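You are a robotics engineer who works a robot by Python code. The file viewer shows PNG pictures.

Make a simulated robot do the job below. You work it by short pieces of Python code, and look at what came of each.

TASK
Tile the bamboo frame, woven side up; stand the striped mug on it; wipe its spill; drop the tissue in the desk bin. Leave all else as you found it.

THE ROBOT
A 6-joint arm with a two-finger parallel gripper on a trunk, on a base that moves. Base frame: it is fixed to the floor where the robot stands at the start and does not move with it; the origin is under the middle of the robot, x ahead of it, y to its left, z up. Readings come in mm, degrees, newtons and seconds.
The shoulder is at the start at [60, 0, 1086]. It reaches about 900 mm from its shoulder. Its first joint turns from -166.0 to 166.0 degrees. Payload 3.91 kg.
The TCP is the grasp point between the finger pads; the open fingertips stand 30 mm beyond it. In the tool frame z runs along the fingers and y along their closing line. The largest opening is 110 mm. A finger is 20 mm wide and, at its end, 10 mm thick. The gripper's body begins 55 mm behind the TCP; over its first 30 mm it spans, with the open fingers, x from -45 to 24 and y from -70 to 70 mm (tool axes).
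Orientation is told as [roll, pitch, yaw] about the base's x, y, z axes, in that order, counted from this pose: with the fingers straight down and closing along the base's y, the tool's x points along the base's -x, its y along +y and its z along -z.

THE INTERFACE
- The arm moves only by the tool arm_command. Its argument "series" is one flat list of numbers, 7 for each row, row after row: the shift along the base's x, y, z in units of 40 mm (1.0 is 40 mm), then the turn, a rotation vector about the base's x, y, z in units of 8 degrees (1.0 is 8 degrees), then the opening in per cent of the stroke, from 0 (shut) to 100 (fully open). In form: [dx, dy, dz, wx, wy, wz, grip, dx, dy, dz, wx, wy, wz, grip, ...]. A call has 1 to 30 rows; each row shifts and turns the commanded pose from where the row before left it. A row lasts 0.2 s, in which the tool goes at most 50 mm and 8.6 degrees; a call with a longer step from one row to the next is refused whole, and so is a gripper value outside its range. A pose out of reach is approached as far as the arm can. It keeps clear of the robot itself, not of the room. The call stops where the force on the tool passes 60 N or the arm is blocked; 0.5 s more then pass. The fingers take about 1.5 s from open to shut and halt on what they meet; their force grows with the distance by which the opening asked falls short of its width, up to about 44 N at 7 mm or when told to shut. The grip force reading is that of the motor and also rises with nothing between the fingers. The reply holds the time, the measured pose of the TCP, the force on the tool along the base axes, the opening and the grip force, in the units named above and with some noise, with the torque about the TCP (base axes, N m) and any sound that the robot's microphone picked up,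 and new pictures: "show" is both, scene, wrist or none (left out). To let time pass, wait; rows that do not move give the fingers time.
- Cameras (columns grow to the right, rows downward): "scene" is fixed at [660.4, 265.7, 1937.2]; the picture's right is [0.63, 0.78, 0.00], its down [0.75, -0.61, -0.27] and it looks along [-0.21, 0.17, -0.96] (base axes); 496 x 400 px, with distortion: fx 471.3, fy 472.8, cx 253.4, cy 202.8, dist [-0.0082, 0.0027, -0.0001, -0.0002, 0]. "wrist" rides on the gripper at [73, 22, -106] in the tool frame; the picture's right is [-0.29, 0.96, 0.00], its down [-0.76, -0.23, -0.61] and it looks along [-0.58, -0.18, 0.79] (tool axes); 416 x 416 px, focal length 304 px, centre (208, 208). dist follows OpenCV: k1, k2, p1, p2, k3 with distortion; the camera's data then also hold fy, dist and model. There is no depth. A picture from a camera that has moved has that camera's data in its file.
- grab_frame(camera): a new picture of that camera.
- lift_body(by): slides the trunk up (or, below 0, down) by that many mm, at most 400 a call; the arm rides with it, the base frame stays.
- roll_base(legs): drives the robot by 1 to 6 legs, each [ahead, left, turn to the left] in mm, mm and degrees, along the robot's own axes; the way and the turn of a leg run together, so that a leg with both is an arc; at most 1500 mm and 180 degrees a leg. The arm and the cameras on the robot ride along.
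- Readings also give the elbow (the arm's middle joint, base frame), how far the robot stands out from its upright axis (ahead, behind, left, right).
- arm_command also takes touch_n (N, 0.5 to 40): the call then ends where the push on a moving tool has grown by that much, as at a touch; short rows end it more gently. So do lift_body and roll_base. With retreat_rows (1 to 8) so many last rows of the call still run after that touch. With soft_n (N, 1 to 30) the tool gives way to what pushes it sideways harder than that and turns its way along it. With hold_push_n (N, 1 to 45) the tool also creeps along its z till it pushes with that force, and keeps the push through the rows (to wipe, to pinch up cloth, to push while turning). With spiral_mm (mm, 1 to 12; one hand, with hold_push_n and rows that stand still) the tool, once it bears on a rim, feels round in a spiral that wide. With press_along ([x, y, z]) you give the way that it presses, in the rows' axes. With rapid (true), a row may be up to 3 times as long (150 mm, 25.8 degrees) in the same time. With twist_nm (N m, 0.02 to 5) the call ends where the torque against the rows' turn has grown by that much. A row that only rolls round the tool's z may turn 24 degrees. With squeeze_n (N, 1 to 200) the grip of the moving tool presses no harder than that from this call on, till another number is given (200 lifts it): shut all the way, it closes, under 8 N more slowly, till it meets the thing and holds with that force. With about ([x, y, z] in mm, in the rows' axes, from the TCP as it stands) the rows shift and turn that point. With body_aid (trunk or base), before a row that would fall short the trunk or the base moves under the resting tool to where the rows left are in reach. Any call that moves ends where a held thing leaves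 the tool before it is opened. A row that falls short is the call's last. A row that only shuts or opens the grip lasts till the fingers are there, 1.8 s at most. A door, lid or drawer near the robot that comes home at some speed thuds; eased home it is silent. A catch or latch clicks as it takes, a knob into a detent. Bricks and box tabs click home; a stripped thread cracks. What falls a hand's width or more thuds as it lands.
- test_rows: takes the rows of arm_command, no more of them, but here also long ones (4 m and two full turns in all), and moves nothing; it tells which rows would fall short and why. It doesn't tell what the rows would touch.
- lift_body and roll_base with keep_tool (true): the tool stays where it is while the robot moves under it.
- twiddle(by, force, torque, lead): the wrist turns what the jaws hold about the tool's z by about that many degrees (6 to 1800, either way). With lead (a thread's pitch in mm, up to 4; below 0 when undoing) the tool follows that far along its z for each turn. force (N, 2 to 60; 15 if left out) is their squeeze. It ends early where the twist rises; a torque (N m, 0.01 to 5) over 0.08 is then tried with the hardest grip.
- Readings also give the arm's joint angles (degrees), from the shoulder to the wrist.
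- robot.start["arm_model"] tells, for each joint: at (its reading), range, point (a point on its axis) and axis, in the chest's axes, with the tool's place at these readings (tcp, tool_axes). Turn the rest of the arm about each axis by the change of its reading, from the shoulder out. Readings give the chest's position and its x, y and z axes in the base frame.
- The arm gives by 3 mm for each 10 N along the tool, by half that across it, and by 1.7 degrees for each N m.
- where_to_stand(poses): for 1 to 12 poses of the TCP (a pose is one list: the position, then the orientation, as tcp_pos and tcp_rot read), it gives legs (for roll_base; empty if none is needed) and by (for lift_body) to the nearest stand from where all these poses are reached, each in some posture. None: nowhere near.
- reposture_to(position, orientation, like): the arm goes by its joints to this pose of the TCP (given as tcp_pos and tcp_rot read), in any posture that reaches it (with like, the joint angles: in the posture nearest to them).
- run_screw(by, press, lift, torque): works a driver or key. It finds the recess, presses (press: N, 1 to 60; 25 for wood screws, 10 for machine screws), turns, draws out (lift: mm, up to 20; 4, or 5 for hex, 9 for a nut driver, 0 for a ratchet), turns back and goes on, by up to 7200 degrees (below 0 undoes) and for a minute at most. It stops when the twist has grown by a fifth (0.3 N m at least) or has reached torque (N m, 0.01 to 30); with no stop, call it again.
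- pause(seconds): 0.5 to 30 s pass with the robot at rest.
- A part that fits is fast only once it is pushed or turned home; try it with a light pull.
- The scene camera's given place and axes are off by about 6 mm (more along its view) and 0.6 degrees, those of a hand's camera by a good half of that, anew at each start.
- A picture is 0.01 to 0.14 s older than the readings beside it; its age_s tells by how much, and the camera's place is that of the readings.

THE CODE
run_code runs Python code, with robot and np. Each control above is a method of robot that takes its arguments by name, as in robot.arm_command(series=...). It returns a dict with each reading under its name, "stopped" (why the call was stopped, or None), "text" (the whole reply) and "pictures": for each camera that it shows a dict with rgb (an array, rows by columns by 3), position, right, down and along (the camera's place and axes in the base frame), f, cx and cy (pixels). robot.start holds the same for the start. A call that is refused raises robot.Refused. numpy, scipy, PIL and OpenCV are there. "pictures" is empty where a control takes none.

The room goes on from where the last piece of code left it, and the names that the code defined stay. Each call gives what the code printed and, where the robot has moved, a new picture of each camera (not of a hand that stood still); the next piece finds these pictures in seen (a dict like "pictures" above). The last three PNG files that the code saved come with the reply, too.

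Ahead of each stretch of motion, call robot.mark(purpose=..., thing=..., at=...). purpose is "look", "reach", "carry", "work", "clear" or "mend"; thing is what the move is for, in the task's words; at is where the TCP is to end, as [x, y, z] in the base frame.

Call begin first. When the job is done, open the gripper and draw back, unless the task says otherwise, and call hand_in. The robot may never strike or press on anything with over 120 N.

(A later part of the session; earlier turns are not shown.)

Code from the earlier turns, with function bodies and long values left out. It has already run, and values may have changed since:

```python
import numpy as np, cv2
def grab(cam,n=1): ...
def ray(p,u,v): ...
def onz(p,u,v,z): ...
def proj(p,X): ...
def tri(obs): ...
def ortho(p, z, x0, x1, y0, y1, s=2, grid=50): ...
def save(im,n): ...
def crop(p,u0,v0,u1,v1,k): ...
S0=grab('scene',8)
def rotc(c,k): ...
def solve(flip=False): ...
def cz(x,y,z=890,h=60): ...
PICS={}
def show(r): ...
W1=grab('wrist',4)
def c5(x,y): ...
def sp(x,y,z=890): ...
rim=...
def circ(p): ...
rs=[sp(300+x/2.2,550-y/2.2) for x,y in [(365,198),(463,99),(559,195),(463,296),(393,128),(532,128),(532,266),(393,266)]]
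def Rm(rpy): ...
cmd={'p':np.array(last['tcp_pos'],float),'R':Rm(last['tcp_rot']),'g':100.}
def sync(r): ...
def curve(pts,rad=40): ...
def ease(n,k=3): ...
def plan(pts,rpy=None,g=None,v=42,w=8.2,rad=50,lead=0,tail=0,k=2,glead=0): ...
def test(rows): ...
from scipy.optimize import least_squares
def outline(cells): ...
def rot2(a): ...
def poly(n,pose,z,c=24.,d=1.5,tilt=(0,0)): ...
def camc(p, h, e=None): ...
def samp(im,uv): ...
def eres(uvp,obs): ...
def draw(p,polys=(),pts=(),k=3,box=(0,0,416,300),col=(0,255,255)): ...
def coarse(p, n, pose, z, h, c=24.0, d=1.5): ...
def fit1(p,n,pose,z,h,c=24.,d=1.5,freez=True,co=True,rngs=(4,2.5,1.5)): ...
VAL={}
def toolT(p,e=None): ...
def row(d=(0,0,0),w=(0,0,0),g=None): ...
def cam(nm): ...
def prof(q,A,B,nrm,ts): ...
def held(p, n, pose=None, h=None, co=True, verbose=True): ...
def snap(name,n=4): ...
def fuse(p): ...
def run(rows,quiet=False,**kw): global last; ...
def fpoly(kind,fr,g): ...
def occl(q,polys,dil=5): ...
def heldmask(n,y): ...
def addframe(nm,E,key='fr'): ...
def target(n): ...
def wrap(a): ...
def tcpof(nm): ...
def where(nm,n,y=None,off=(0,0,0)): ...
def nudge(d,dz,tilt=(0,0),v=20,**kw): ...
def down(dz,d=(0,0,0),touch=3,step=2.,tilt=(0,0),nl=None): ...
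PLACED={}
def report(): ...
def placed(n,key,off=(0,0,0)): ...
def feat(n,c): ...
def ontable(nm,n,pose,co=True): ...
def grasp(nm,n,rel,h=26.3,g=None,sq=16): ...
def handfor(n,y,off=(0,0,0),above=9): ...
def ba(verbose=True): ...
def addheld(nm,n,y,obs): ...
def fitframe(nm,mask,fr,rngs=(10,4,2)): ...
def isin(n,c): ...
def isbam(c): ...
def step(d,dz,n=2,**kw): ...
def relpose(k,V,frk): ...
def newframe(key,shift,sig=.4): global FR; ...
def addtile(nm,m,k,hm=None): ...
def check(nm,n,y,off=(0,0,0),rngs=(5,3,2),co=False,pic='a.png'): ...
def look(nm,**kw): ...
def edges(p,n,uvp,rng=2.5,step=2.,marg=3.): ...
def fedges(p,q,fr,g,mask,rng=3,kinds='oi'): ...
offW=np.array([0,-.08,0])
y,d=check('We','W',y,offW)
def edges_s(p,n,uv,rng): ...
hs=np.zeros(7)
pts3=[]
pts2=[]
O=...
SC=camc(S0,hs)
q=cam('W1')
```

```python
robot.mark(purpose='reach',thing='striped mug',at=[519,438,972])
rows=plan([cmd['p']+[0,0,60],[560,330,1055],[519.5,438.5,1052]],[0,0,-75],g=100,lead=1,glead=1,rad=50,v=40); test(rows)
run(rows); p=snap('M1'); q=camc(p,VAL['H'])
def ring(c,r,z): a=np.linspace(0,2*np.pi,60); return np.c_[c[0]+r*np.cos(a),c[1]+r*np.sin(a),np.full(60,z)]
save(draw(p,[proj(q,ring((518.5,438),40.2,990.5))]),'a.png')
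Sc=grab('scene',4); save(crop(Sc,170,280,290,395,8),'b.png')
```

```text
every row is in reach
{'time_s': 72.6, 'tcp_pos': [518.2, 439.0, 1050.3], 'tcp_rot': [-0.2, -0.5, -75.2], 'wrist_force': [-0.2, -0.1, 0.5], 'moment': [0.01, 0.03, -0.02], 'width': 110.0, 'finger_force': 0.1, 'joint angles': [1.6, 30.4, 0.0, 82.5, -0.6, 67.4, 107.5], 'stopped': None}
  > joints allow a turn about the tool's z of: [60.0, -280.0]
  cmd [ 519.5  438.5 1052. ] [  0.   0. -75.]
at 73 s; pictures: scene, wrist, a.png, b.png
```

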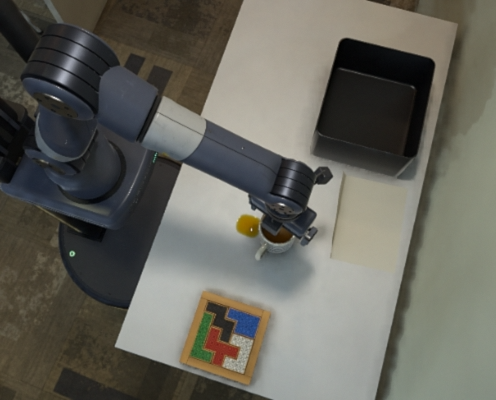

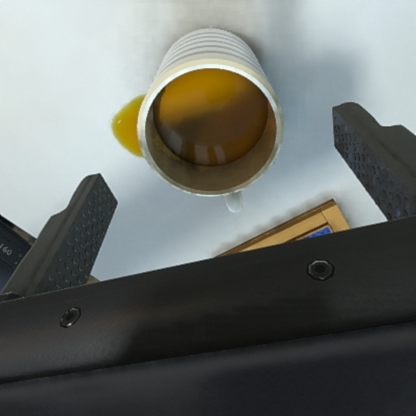

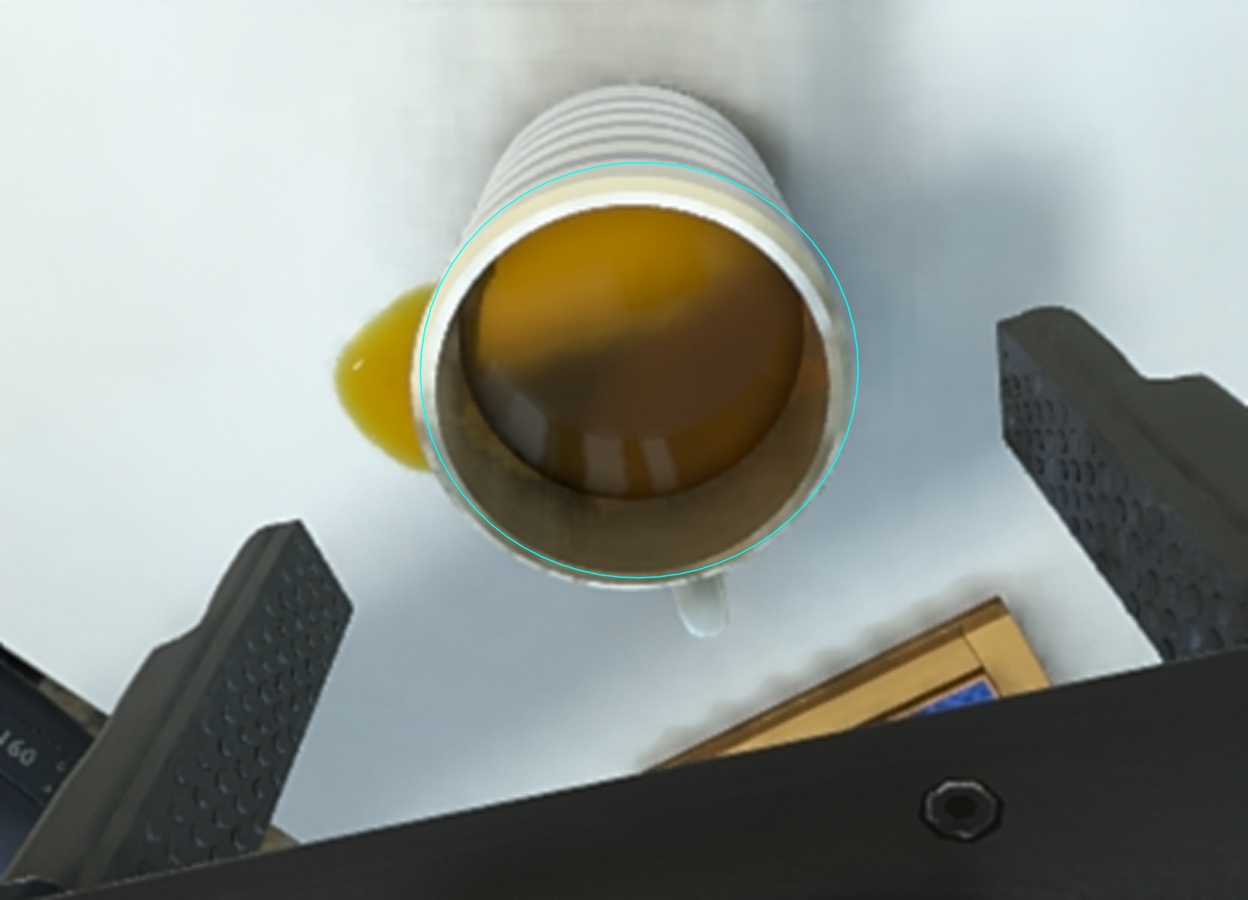

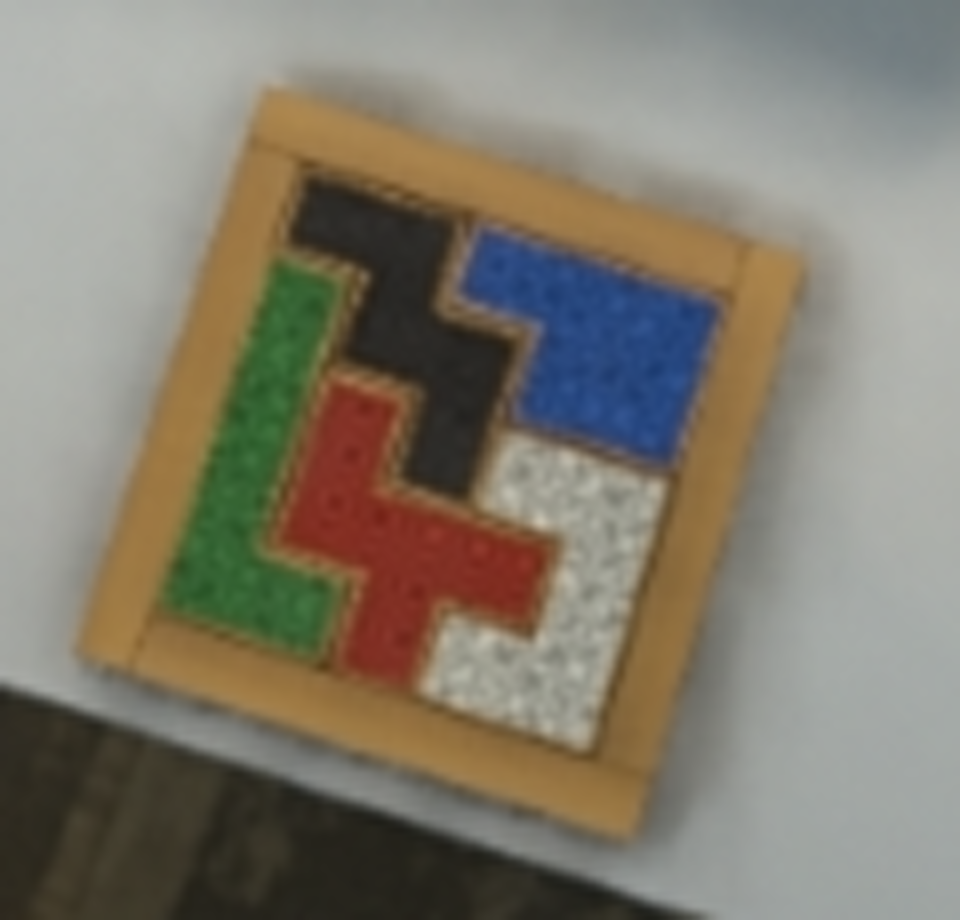

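```python
rim2=np.array([(411,378),(430,465),(500,548),(632,590),(760,550),(830,465),(848,378),(825,290),(760,215),(635,177),(510,212),(440,285)])/3-.5
for z in (986,988,990,992): print(z,circ(np.array([onz(q,*a,z) for a in rim2])))
mc=circ(np.array([onz(q,*a,989.5) for a in rim2]))[0]; t=np.array(p['tcp'][0]); dxy=mc-t[:2]; print(mc,t)
tgt=np.r_[cmd['p'][:2]+dxy,973]
run(plan([np.r_[tgt[:2],1030],tgt],[0.1,.3,-75],v=25,rad=10)+[row(g=0)],squeeze_n=40); p=snap('M2'); save(crop(p,0,0,416,300,3),'a.png')
```

```text
986 (array([516.74708855, 433.34868352]), np.float64(41.71203641525868))
988 (array([516.77836927, 434.28588133]), np.float64(41.20177382678284))
990 (array([516.80965   , 435.22307915]), np.float64(40.69151123829916))
992 (array([516.84093072, 436.16027697]), np.float64(40.18124864981313))
[516.80182982 434.9887797 ] [ 518.64992083  437.96052128 1050.55342421]
{'time_s': 75.2, 'tcp_pos': [517.3, 436.2, 974.2], 'tcp_rot': [0.0, 0.1, -75.2], 'wrist_force': [0.8, 1.1, 1.3], 'moment': [-0.02, -0.02, 0.05], 'width': 77.7, 'finger_force': 44.4, 'joint angles': [2.1, 36.7, 0.0, 88.2, 0.1, 55.2, 106.8], 'stopped': None}
  > joints allow a turn about the tool's z of: [60.0, -280.0]
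  cmd [517.65 435.53 973.  ] [  0.1   0.3 -75. ]
at 75 s; pictures: scene, wrist, a.png
```

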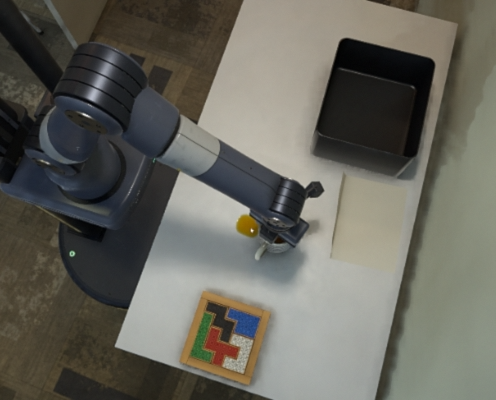

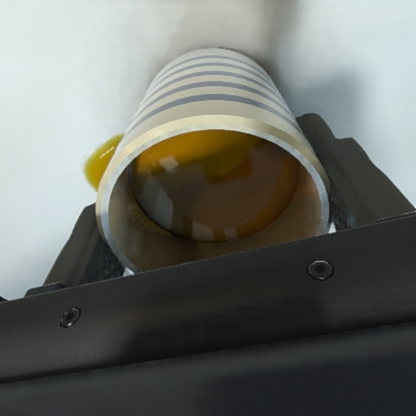

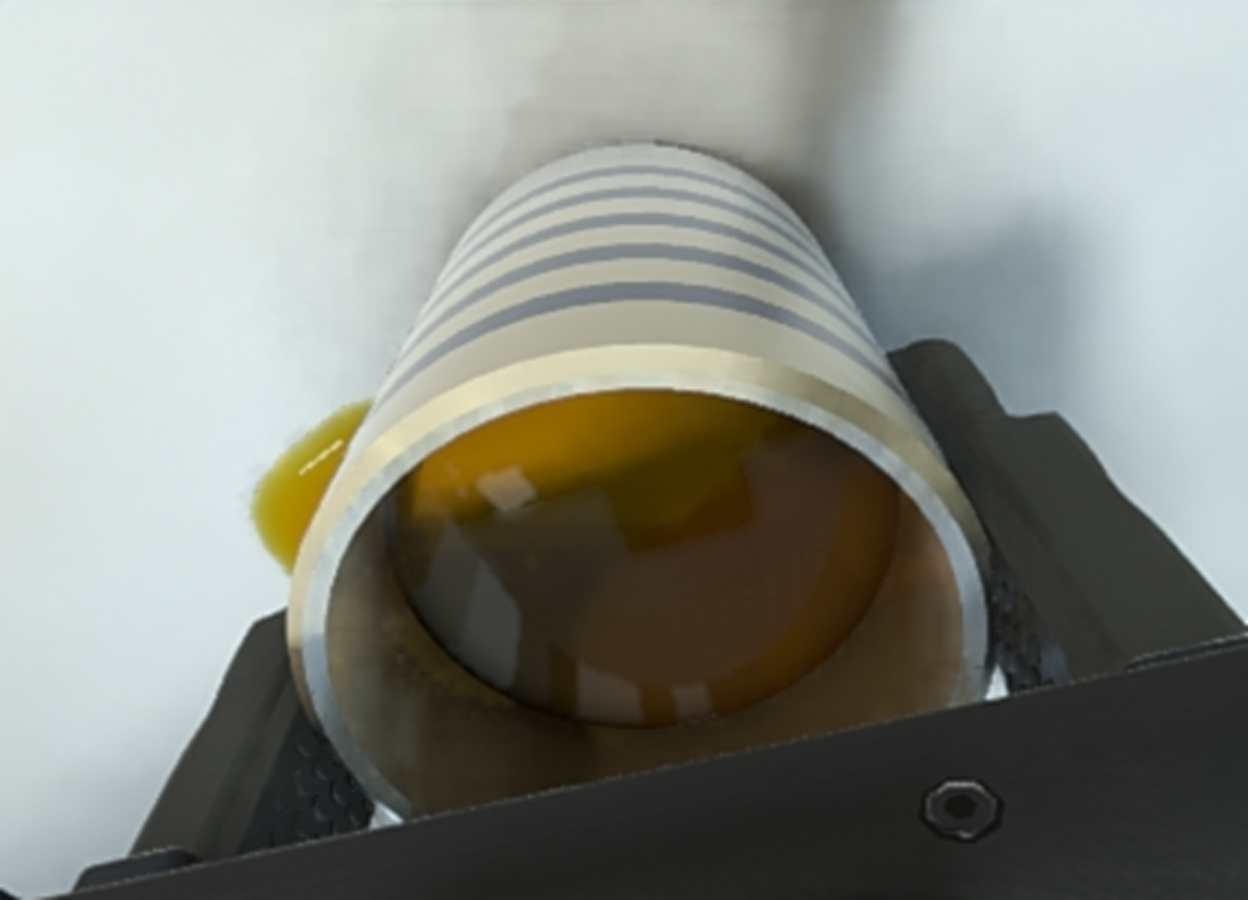

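```python
robot.mark(purpose='carry',thing='striped mug',at=[618,215.5,988])
X=np.array([618.3,216.3,994.5])
rows=plan([cmd['p']+[0,0,45],X+[0,0,22],X],None,v=20,rad=35,k=4); print(len(rows))
run(rows); p=snap('M3'); save(crop(p,0,0,416,300,3),'a.png')
```

```text
18
{'time_s': 79.1, 'tcp_pos': [618.8, 215.8, 994.4], 'tcp_rot': [0.0, 0.1, -75.2], 'wrist_force': [-0.3, 0.0, -4.8], 'moment': [-0.01, 0.02, -0.03], 'width': 77.7, 'finger_force': 44.0, 'joint angles': [31.7, 38.9, 0.0, 79.9, 0.0, 61.4, 77.2], 'stopped': None}
  > joints allow a turn about the tool's z of: [90.0, -250.0]
  cmd [618.3 216.3 994.5] [  0.1   0.3 -75. ]
at 79 s; pictures: scene, wrist, a.png
```

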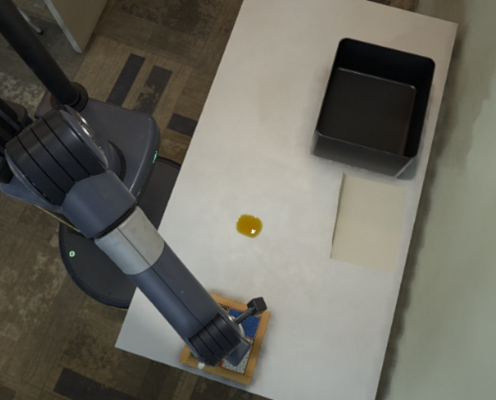

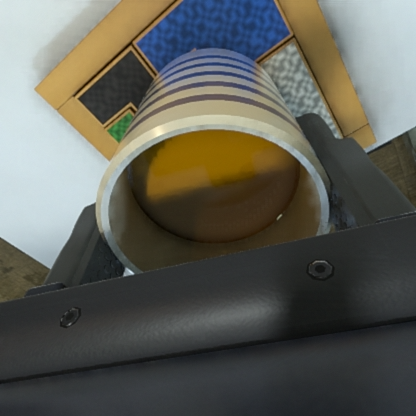

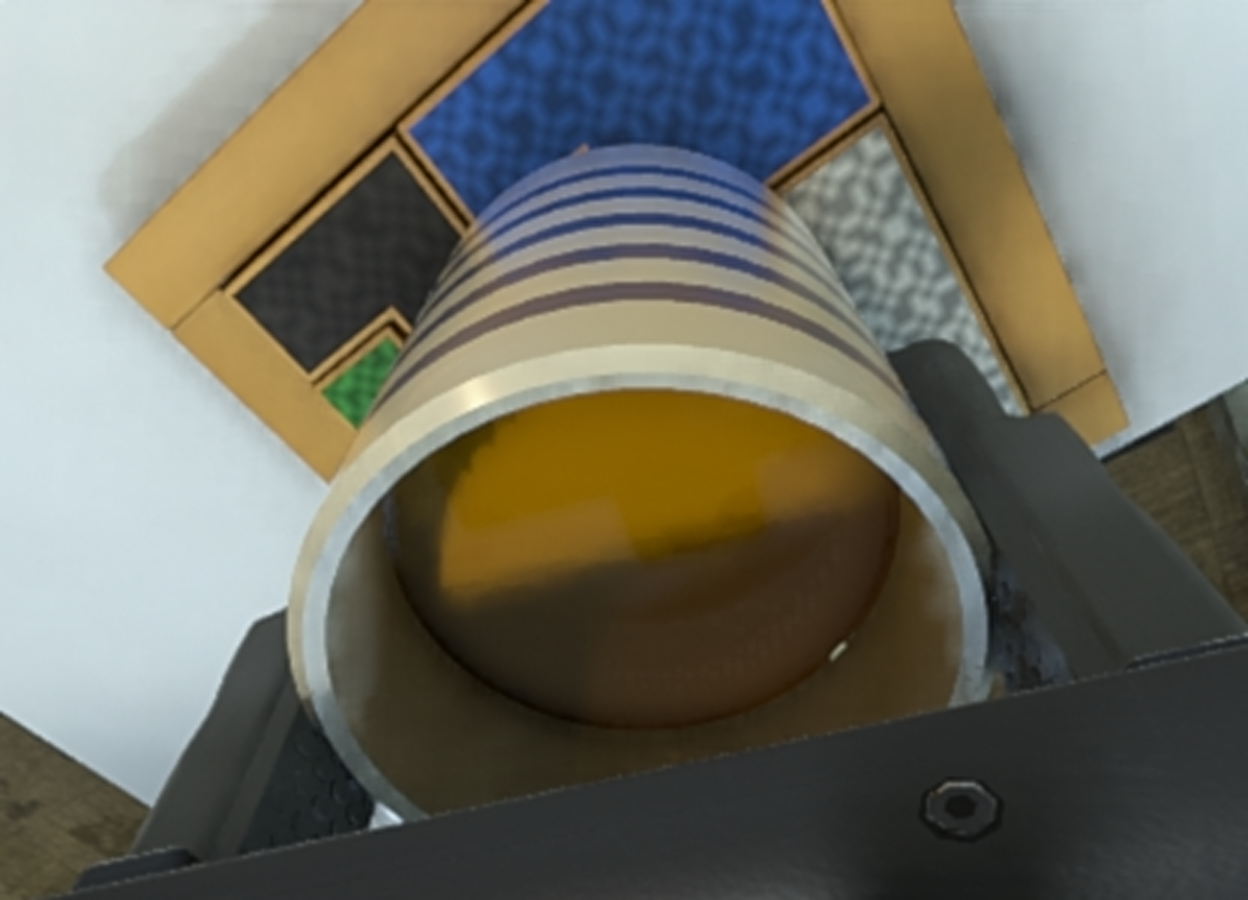

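```python
down(10,touch=4,step=1.25); p=snap('M4')
Sd=camc(grab('scene',8),hs)
save(np.hstack([ortho(Sd,900,400,800,350,800,s=2),ortho(cam('P1'),900,400,800,350,800,s=2)]),'a.png')
save(np.hstack([crop(PICS['P1'],60,0,160,110,6),crop(PICS['P2'],40,0,140,110,6)]),'b.png')
save(crop(W1,235,175,400,265,8),'c.png')
```

```text
{'time_s': 81.0, 'tcp_pos': [618.6, 215.8, 988.8], 'tcp_rot': [0.0, 0.1, -75.2], 'wrist_force': [0.8, 0.0, -3.9], 'moment': [0.01, 0.03, 0.0], 'width': 77.7, 'finger_force': 43.9, 'joint angles': [31.7, 39.3, 0.0, 80.1, 0.0, 60.6, 77.2], 'stopped': "stopped in row 7: the force on the tool changed by as much as was asked; the commanded pose now lies on the row's line, as far along as the tool got"}
  > joints allow a turn about the tool's z of: [90.0, -250.0]
  > stopped in row 7: the force on the tool changed by as much as was asked; the commanded pose now lies on the row's line, as far along as the tool got
  cmd [618.3  216.3  988.81] [  0.1   0.3 -75. ]
at 81 s; pictures: scene, wrist, a.png, b.png, c.png
```

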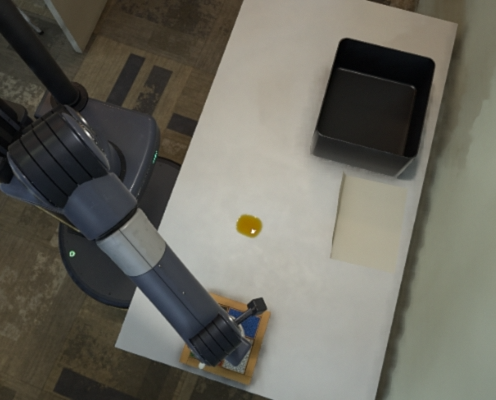

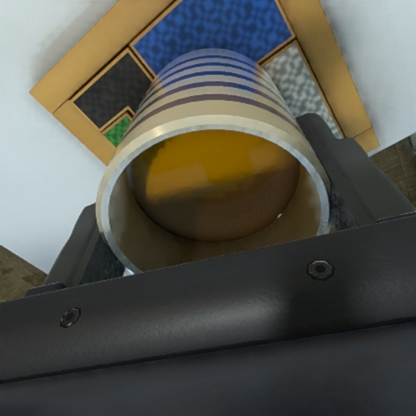

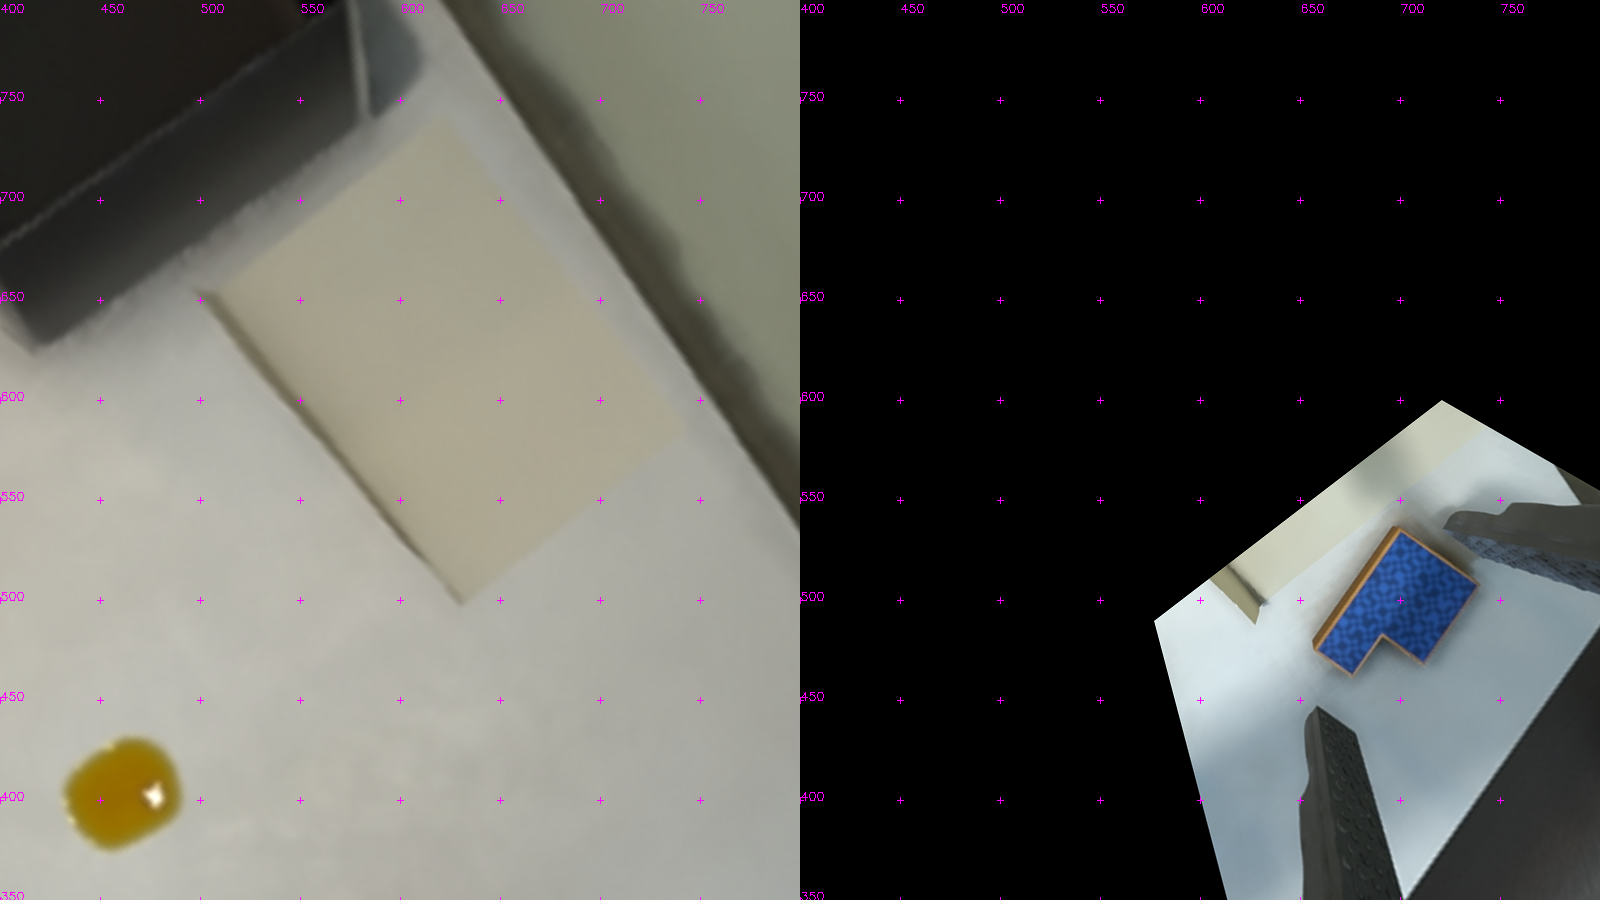

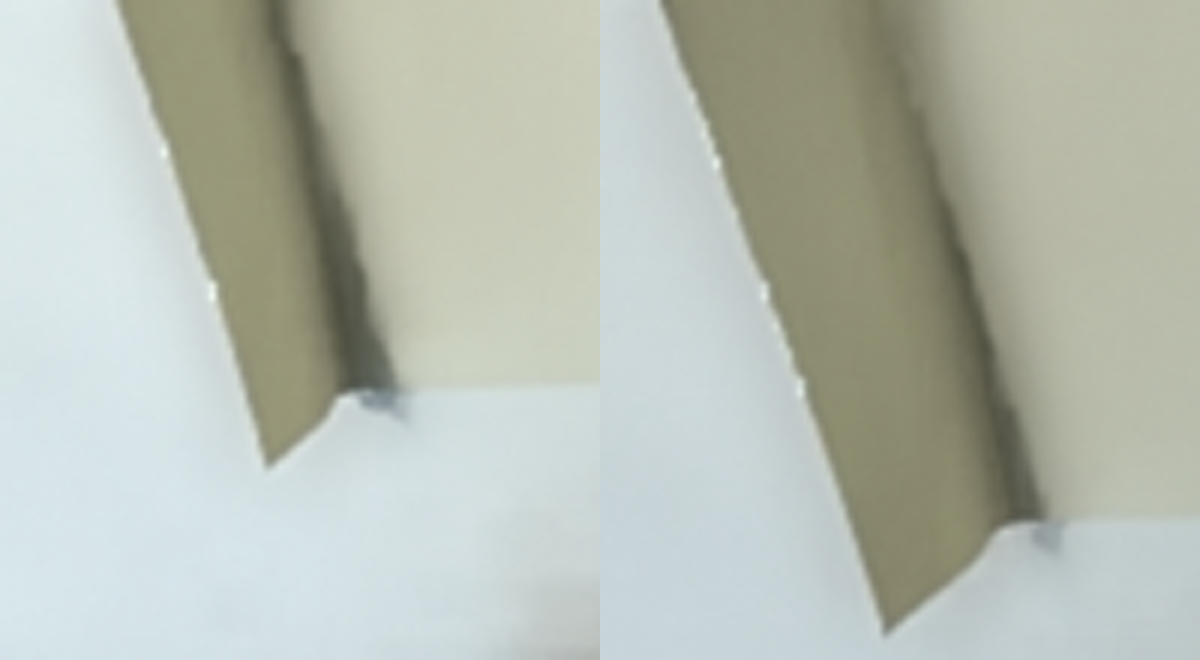

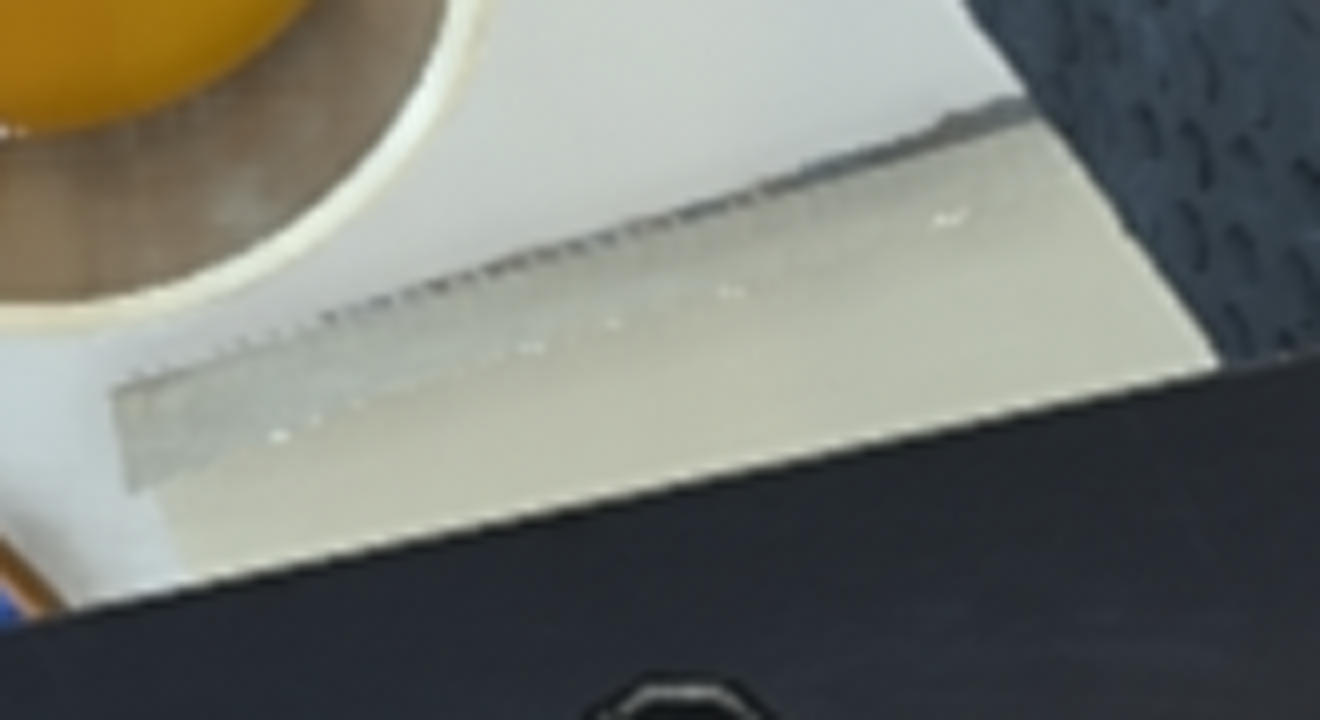

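```python
print('flap tip',tri([(cam('P1'),60+268/6-.5,468/6-.5),(camc(PICS['P2'],VAL['H']),40+286/6-.5,636/6-.5),(cam('W1'),235+130/8-.5,175+496/8-.5)]))
print('flap tip now',tri([(cam('P1'),60+268/6-.5,468/6-.5),(camc(PICS['P2'],VAL['H']),40+286/6-.5,636/6-.5),(Sd,*proj(Sd,[630,497,900]))]))
print('flap foot',[onz(cam('W1'),235+u/8-.5,175+v/8-.5,900.5).round(1) for u,v in[(110,390),(560,255),(1030,125)]])
NT=np.array([[.832,.555],[-.555,.832]])
for z in (1000,1020,1040,1060,1080):
    print(z,'scene',[(NT@onz(SC,u/3-.5,v/3-.5,z)[:2]).round(0) for u,v in[(952,395),(1100,436),(1240,470),(985,250),(1030,117),(1298,180)]],'wrist',[(NT@onz(cam('Wa'),u/3,v/3,z)[:2]).round(0) for u,v in[(20,782),(60,772),(190,810)]])
for z in (1095,1115): print([(rot2(75)@(onz(Sd,u,v,z)[:2]-cmd['p'][:2])).round(0) for u,v in[(249,302),(261,297),(267,307),(256,315)]])
save(crop(Sd,190,270,290,380,9),'a.png'); save(crop(PICS['Wa'],0,240,100,310,9),'b.png')
```

```text
flap tip (array([629.31373337, 497.43819399, 925.78231126]), [np.float64(1.0089306682120167), np.float64(0.95951093692895), np.float64(0.10449754571433437)])
flap tip now (array([629.1305657 , 493.3666456 , 917.23465403]), [np.float64(1.3781434605697085), np.float64(1.7060809829501635), np.float64(1.4175644887521242)])
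flap foot [array([630.9, 497.6, 900.5]), array([587.8, 550.5, 900.5]), array([548.3, 602.2, 900.5])]
1000 scene [array([692., 299.]), array([801., 301.]), array([902., 306.]), array([684., 419.]), array([687., 540.]), array([894., 549.])] wrist [array([555., 315.]), array([552., 318.]), array([551., 330.])]
1020 scene [array([692., 290.]), array([799., 291.]), array([897., 296.]), array([684., 407.]), array([687., 525.]), array([889., 534.])] wrist [array([527., 320.]), array([524., 322.]), array([524., 330.])]
1040 scene [array([692., 280.]), array([796., 282.]), array([893., 286.]), array([684., 395.]), array([687., 510.]), array([885., 519.])] wrist [array([498., 326.]), array([497., 327.]), array([497., 331.])]
1060 scene [array([692., 270.]), array([794., 272.]), array([888., 277.]), array([685., 383.]), array([687., 496.]), array([881., 504.])] wrist [array([469., 331.]), array([469., 331.]), array([469., 331.])]
1080 scene [array([692., 261.]), array([792., 262.]), array([884., 267.]), array([685., 370.]), array([687., 481.]), array([876., 489.])] wrist [array([441., 337.]), array([442., 336.]), array([442., 332.])]
[array([-75.,   8.]), array([-95.,  20.]), array([-87.,  38.]), array([-65.,  31.])]
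[array([-74.,   9.]), array([-93.,  21.]), array([-86.,  39.]), array([-64.,  32.])]
at 81 s; pictures: a.png, b.png
```

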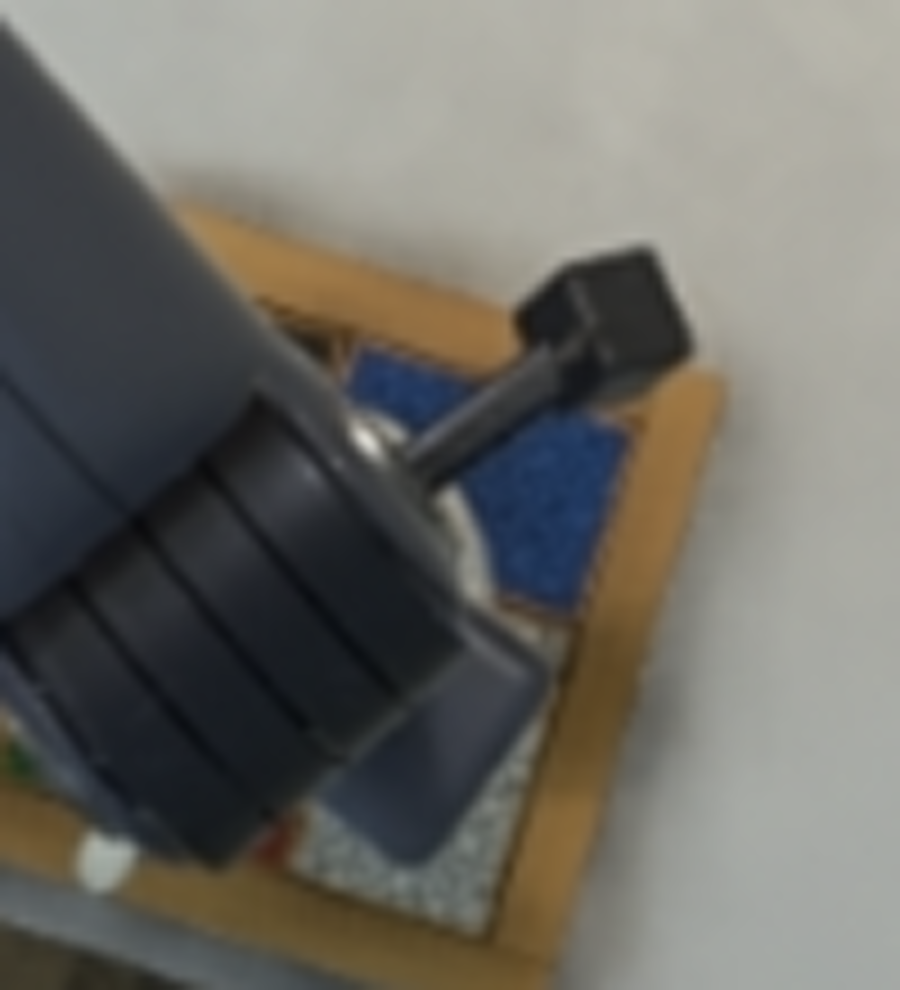

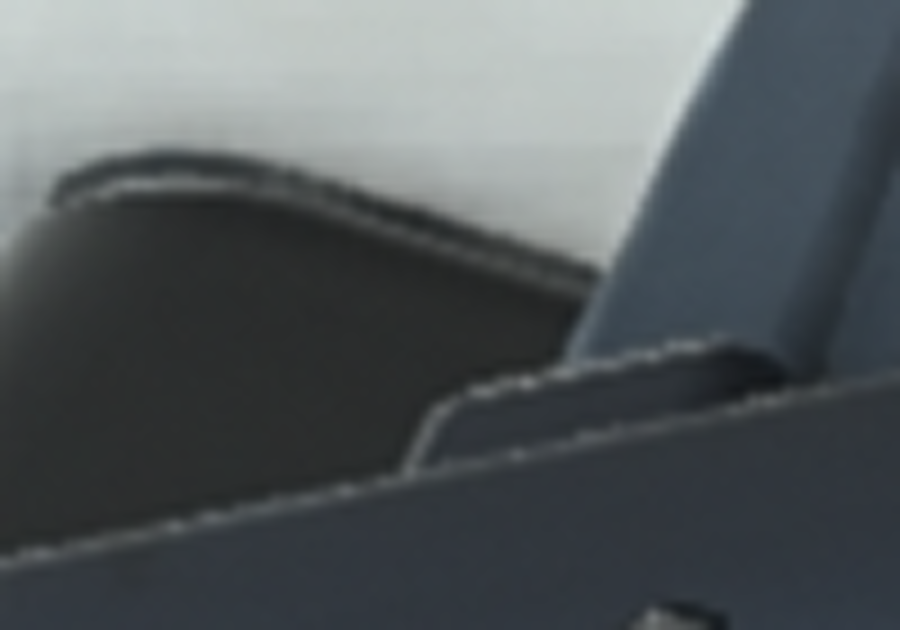

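```python
robot.mark(purpose='clear',thing='striped mug',at=[618,216,1065])
run([row((0,0,-.9)),row(),row(g=100)]); snap('M5')
robot.mark(purpose='reach',thing='tissue',at=[572,573,933])
rows=plan([cmd['p']+[0,0,88],[585,480,1045],[573,573,980]],[0,0,-51.7],g=45,lead=3,glead=5,rad=28,v=40); test(rows)
run(rows); p=snap('T1'); q=camc(p,VAL['H'])
save(draw(p,[proj(q,np.array([[630.9,497.6,900],[507,654.6,900],[507,654.6,926],[630.9,497.6,926]]))]),'a.png')
Se=camc(grab('scene',4),hs); save(crop(Se,160,270,300,400,7),'b.png')
```

```text
{'time_s': 82.1, 'tcp_pos': [617.1, 215.6, 988.7], 'tcp_rot': [0.0, 0.1, -75.2], 'wrist_force': [0.4, 0.0, 0.3], 'moment': [0.02, -0.03, -0.01], 'width': 109.9, 'finger_force': 0.2, 'joint angles': [31.7, 39.5, 0.0, 80.0, 0.0, 60.6, 77.3], 'stopped': None}
  > mean force: [0.31, -0.02, -0.72]
  > joints allow a turn about the tool's z of: [90.0, -250.0]
  cmd [618.3  216.3  987.91] [  0.1   0.3 -75. ]
every row is in reach
{'time_s': 86.0, 'tcp_pos': [572.4, 571.8, 980.4], 'tcp_rot': [-0.1, -0.4, -52.1], 'wrist_force': [0.1, -0.7, 0.7], 'moment': [-0.01, -0.02, 0.02], 'width': 49.4, 'finger_force': 0.0, 'joint angles': [-6.6, 52.7, 0.0, 57.4, -0.3, 69.8, 92.7], 'stopped': None}
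  > joints allow a turn about the tool's z of: [80.0, -260.0]
  cmd [573. 573. 980.] [  0.    0.  -51.7]
at 86 s; pictures: scene, wrist, a.png, b.png
```

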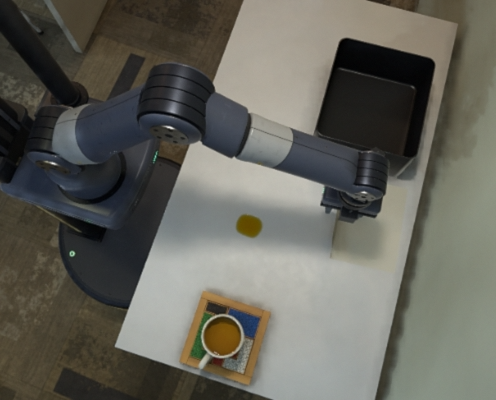

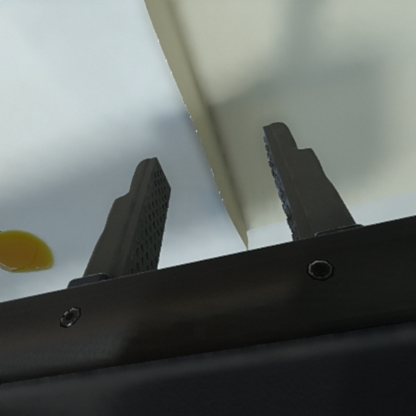

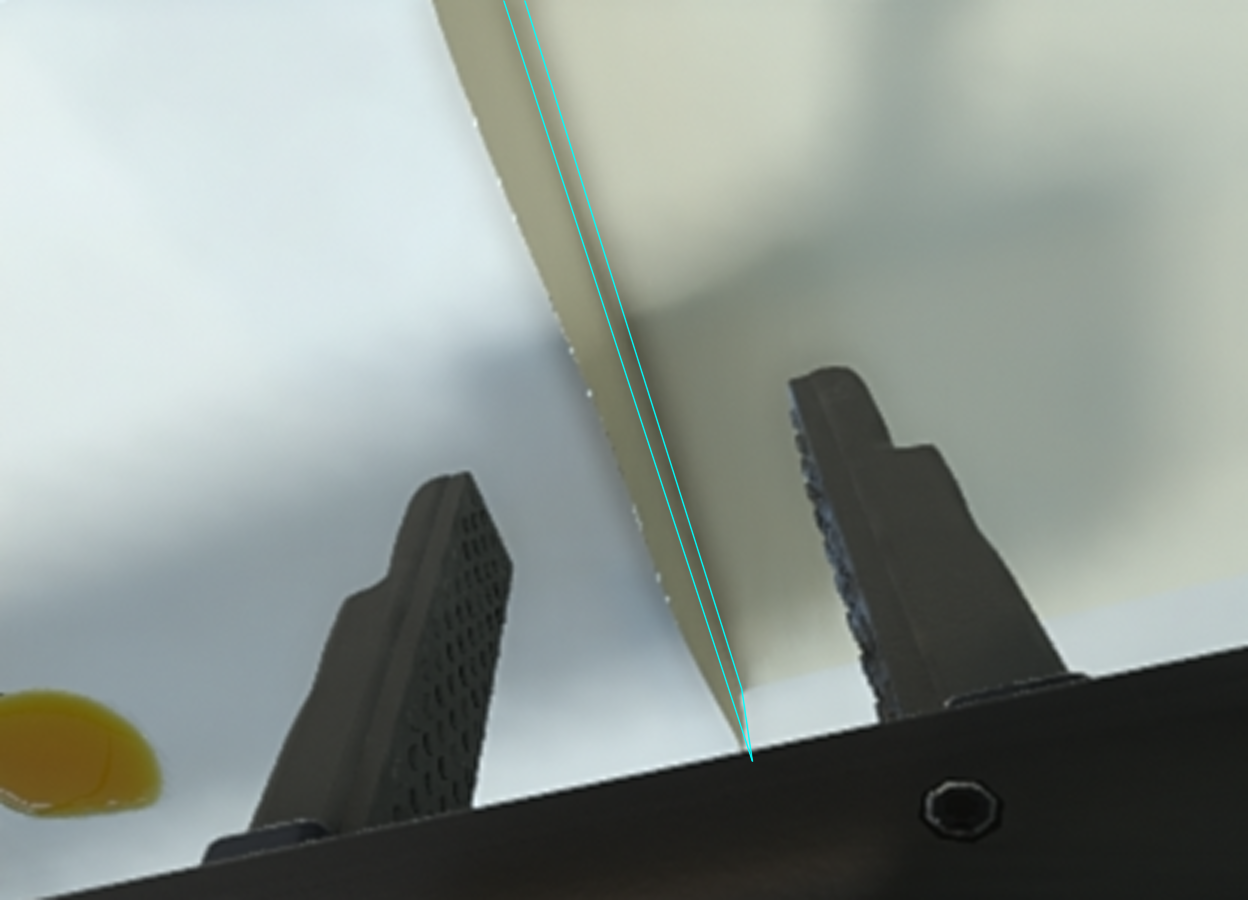

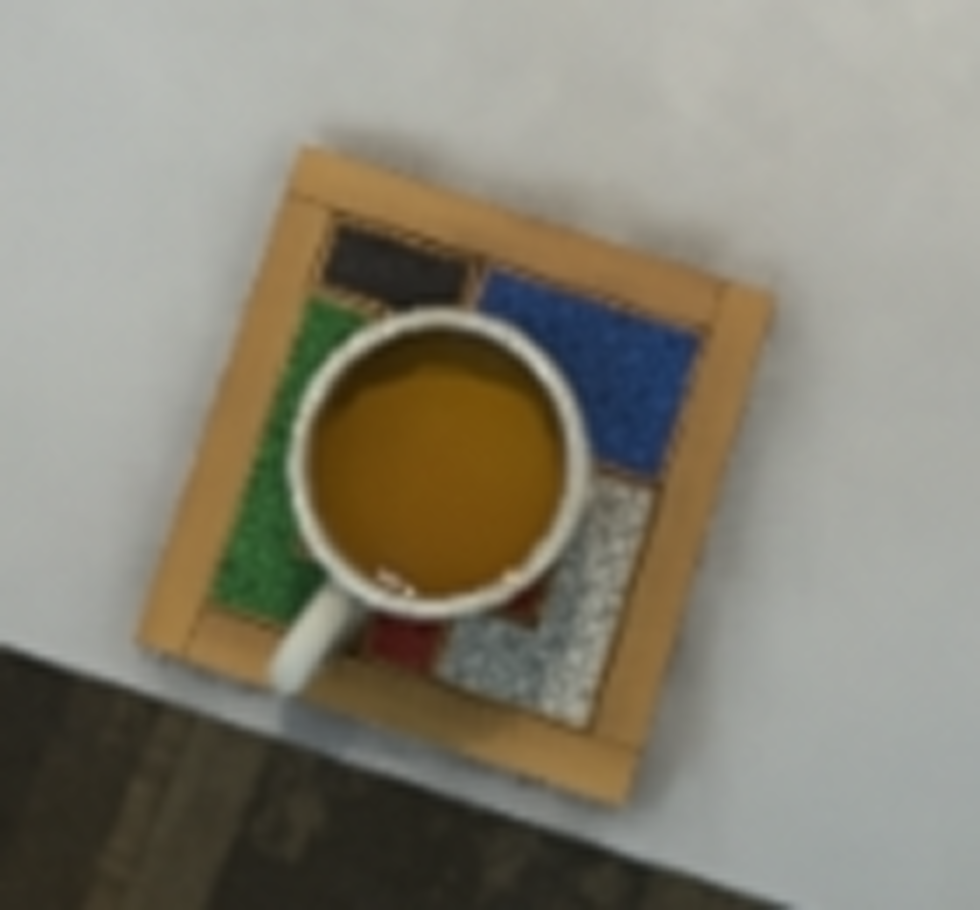

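```python
run(plan([[571.5,572,934]],[0,0,-51.7],g=36,v=18)+[row(g=0)],squeeze_n=200); p=snap('T2'); save(crop(p,0,0,416,300,3),'a.png')
```

```text
{'time_s': 88.1, 'tcp_pos': [570.2, 572.1, 934.9], 'tcp_rot': [-0.2, -0.4, -52.1], 'wrist_force': [-0.4, -0.5, 1.1], 'moment': [-0.01, 0.01, -0.03], 'width': 1.6, 'finger_force': 44.1, 'joint angles': [-6.8, 56.2, 0.0, 59.4, -0.4, 64.5, 92.9], 'stopped': None}
  > joints allow a turn about the tool's z of: [80.0, -260.0]
  cmd [571.5 572.  934. ] [  0.    0.  -51.7]
at 88 s; pictures: scene, wrist, a.png
```

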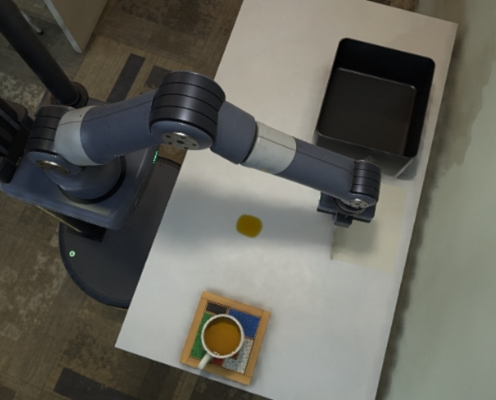

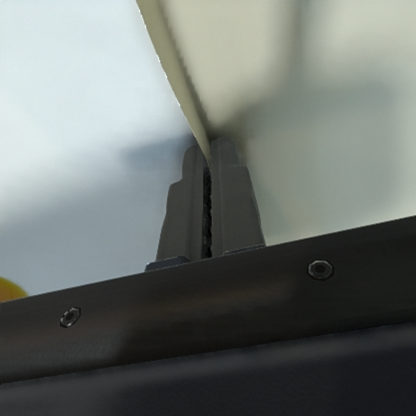

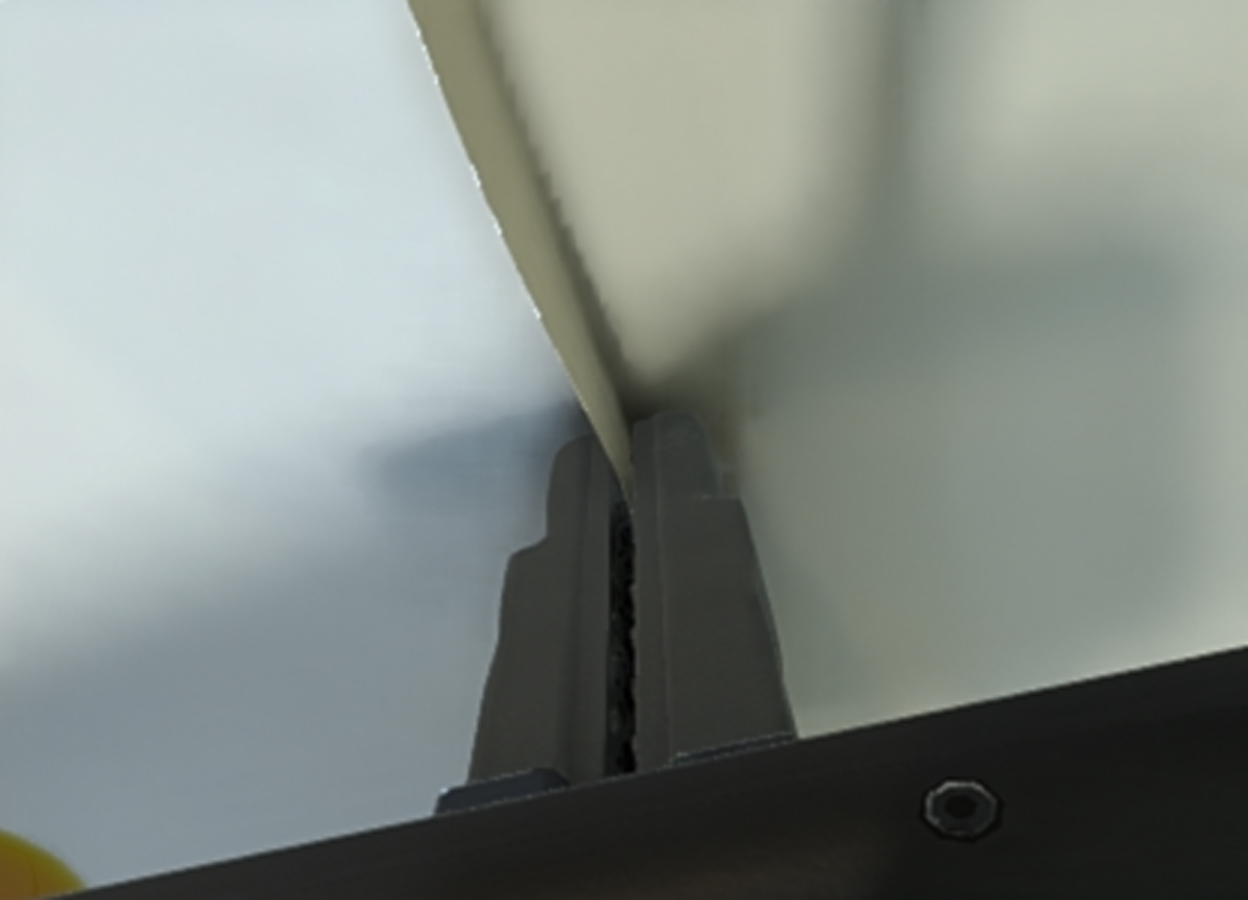

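```python
def nt(n,t,z): return np.r_[NT.T@[n,t],z]
robot.mark(purpose='carry',thing='tissue',at=[float(v) for v in nt(562,82,934)])
rows=plan([nt(745,110,950),nt(690,84,950),nt(580,82,948),nt(562,82,934)],[0,0,-56.3],v=22,rad=40); print(len(rows)); test(rows)
run(rows); p=snap('T3'); save(crop(p,0,0,416,300,3),'a.png')
Sf=camc(grab('scene',4),hs); save(crop(Sf,180,150,360,300,6),'b.png')
```

```text
14
every row is in reach
{'time_s': 91.5, 'tcp_pos': [422.1, 379.4, 934.9], 'tcp_rot': [0.0, -0.5, -56.2], 'wrist_force': [-0.1, 1.1, 2.5], 'moment': [0.02, 0.03, 0.04], 'width': 1.6, 'finger_force': 43.6, 'joint angles': [1.4, 29.1, 0.0, 111.5, -0.6, 39.3, 89.0], 'stopped': None}
  > joints allow a turn about the tool's z of: [80.0, -260.0]
  cmd [422.07 380.13 934.  ] [  0.    0.  -56.3]
at 92 s; pictures: scene, wrist, a.png, b.png
```

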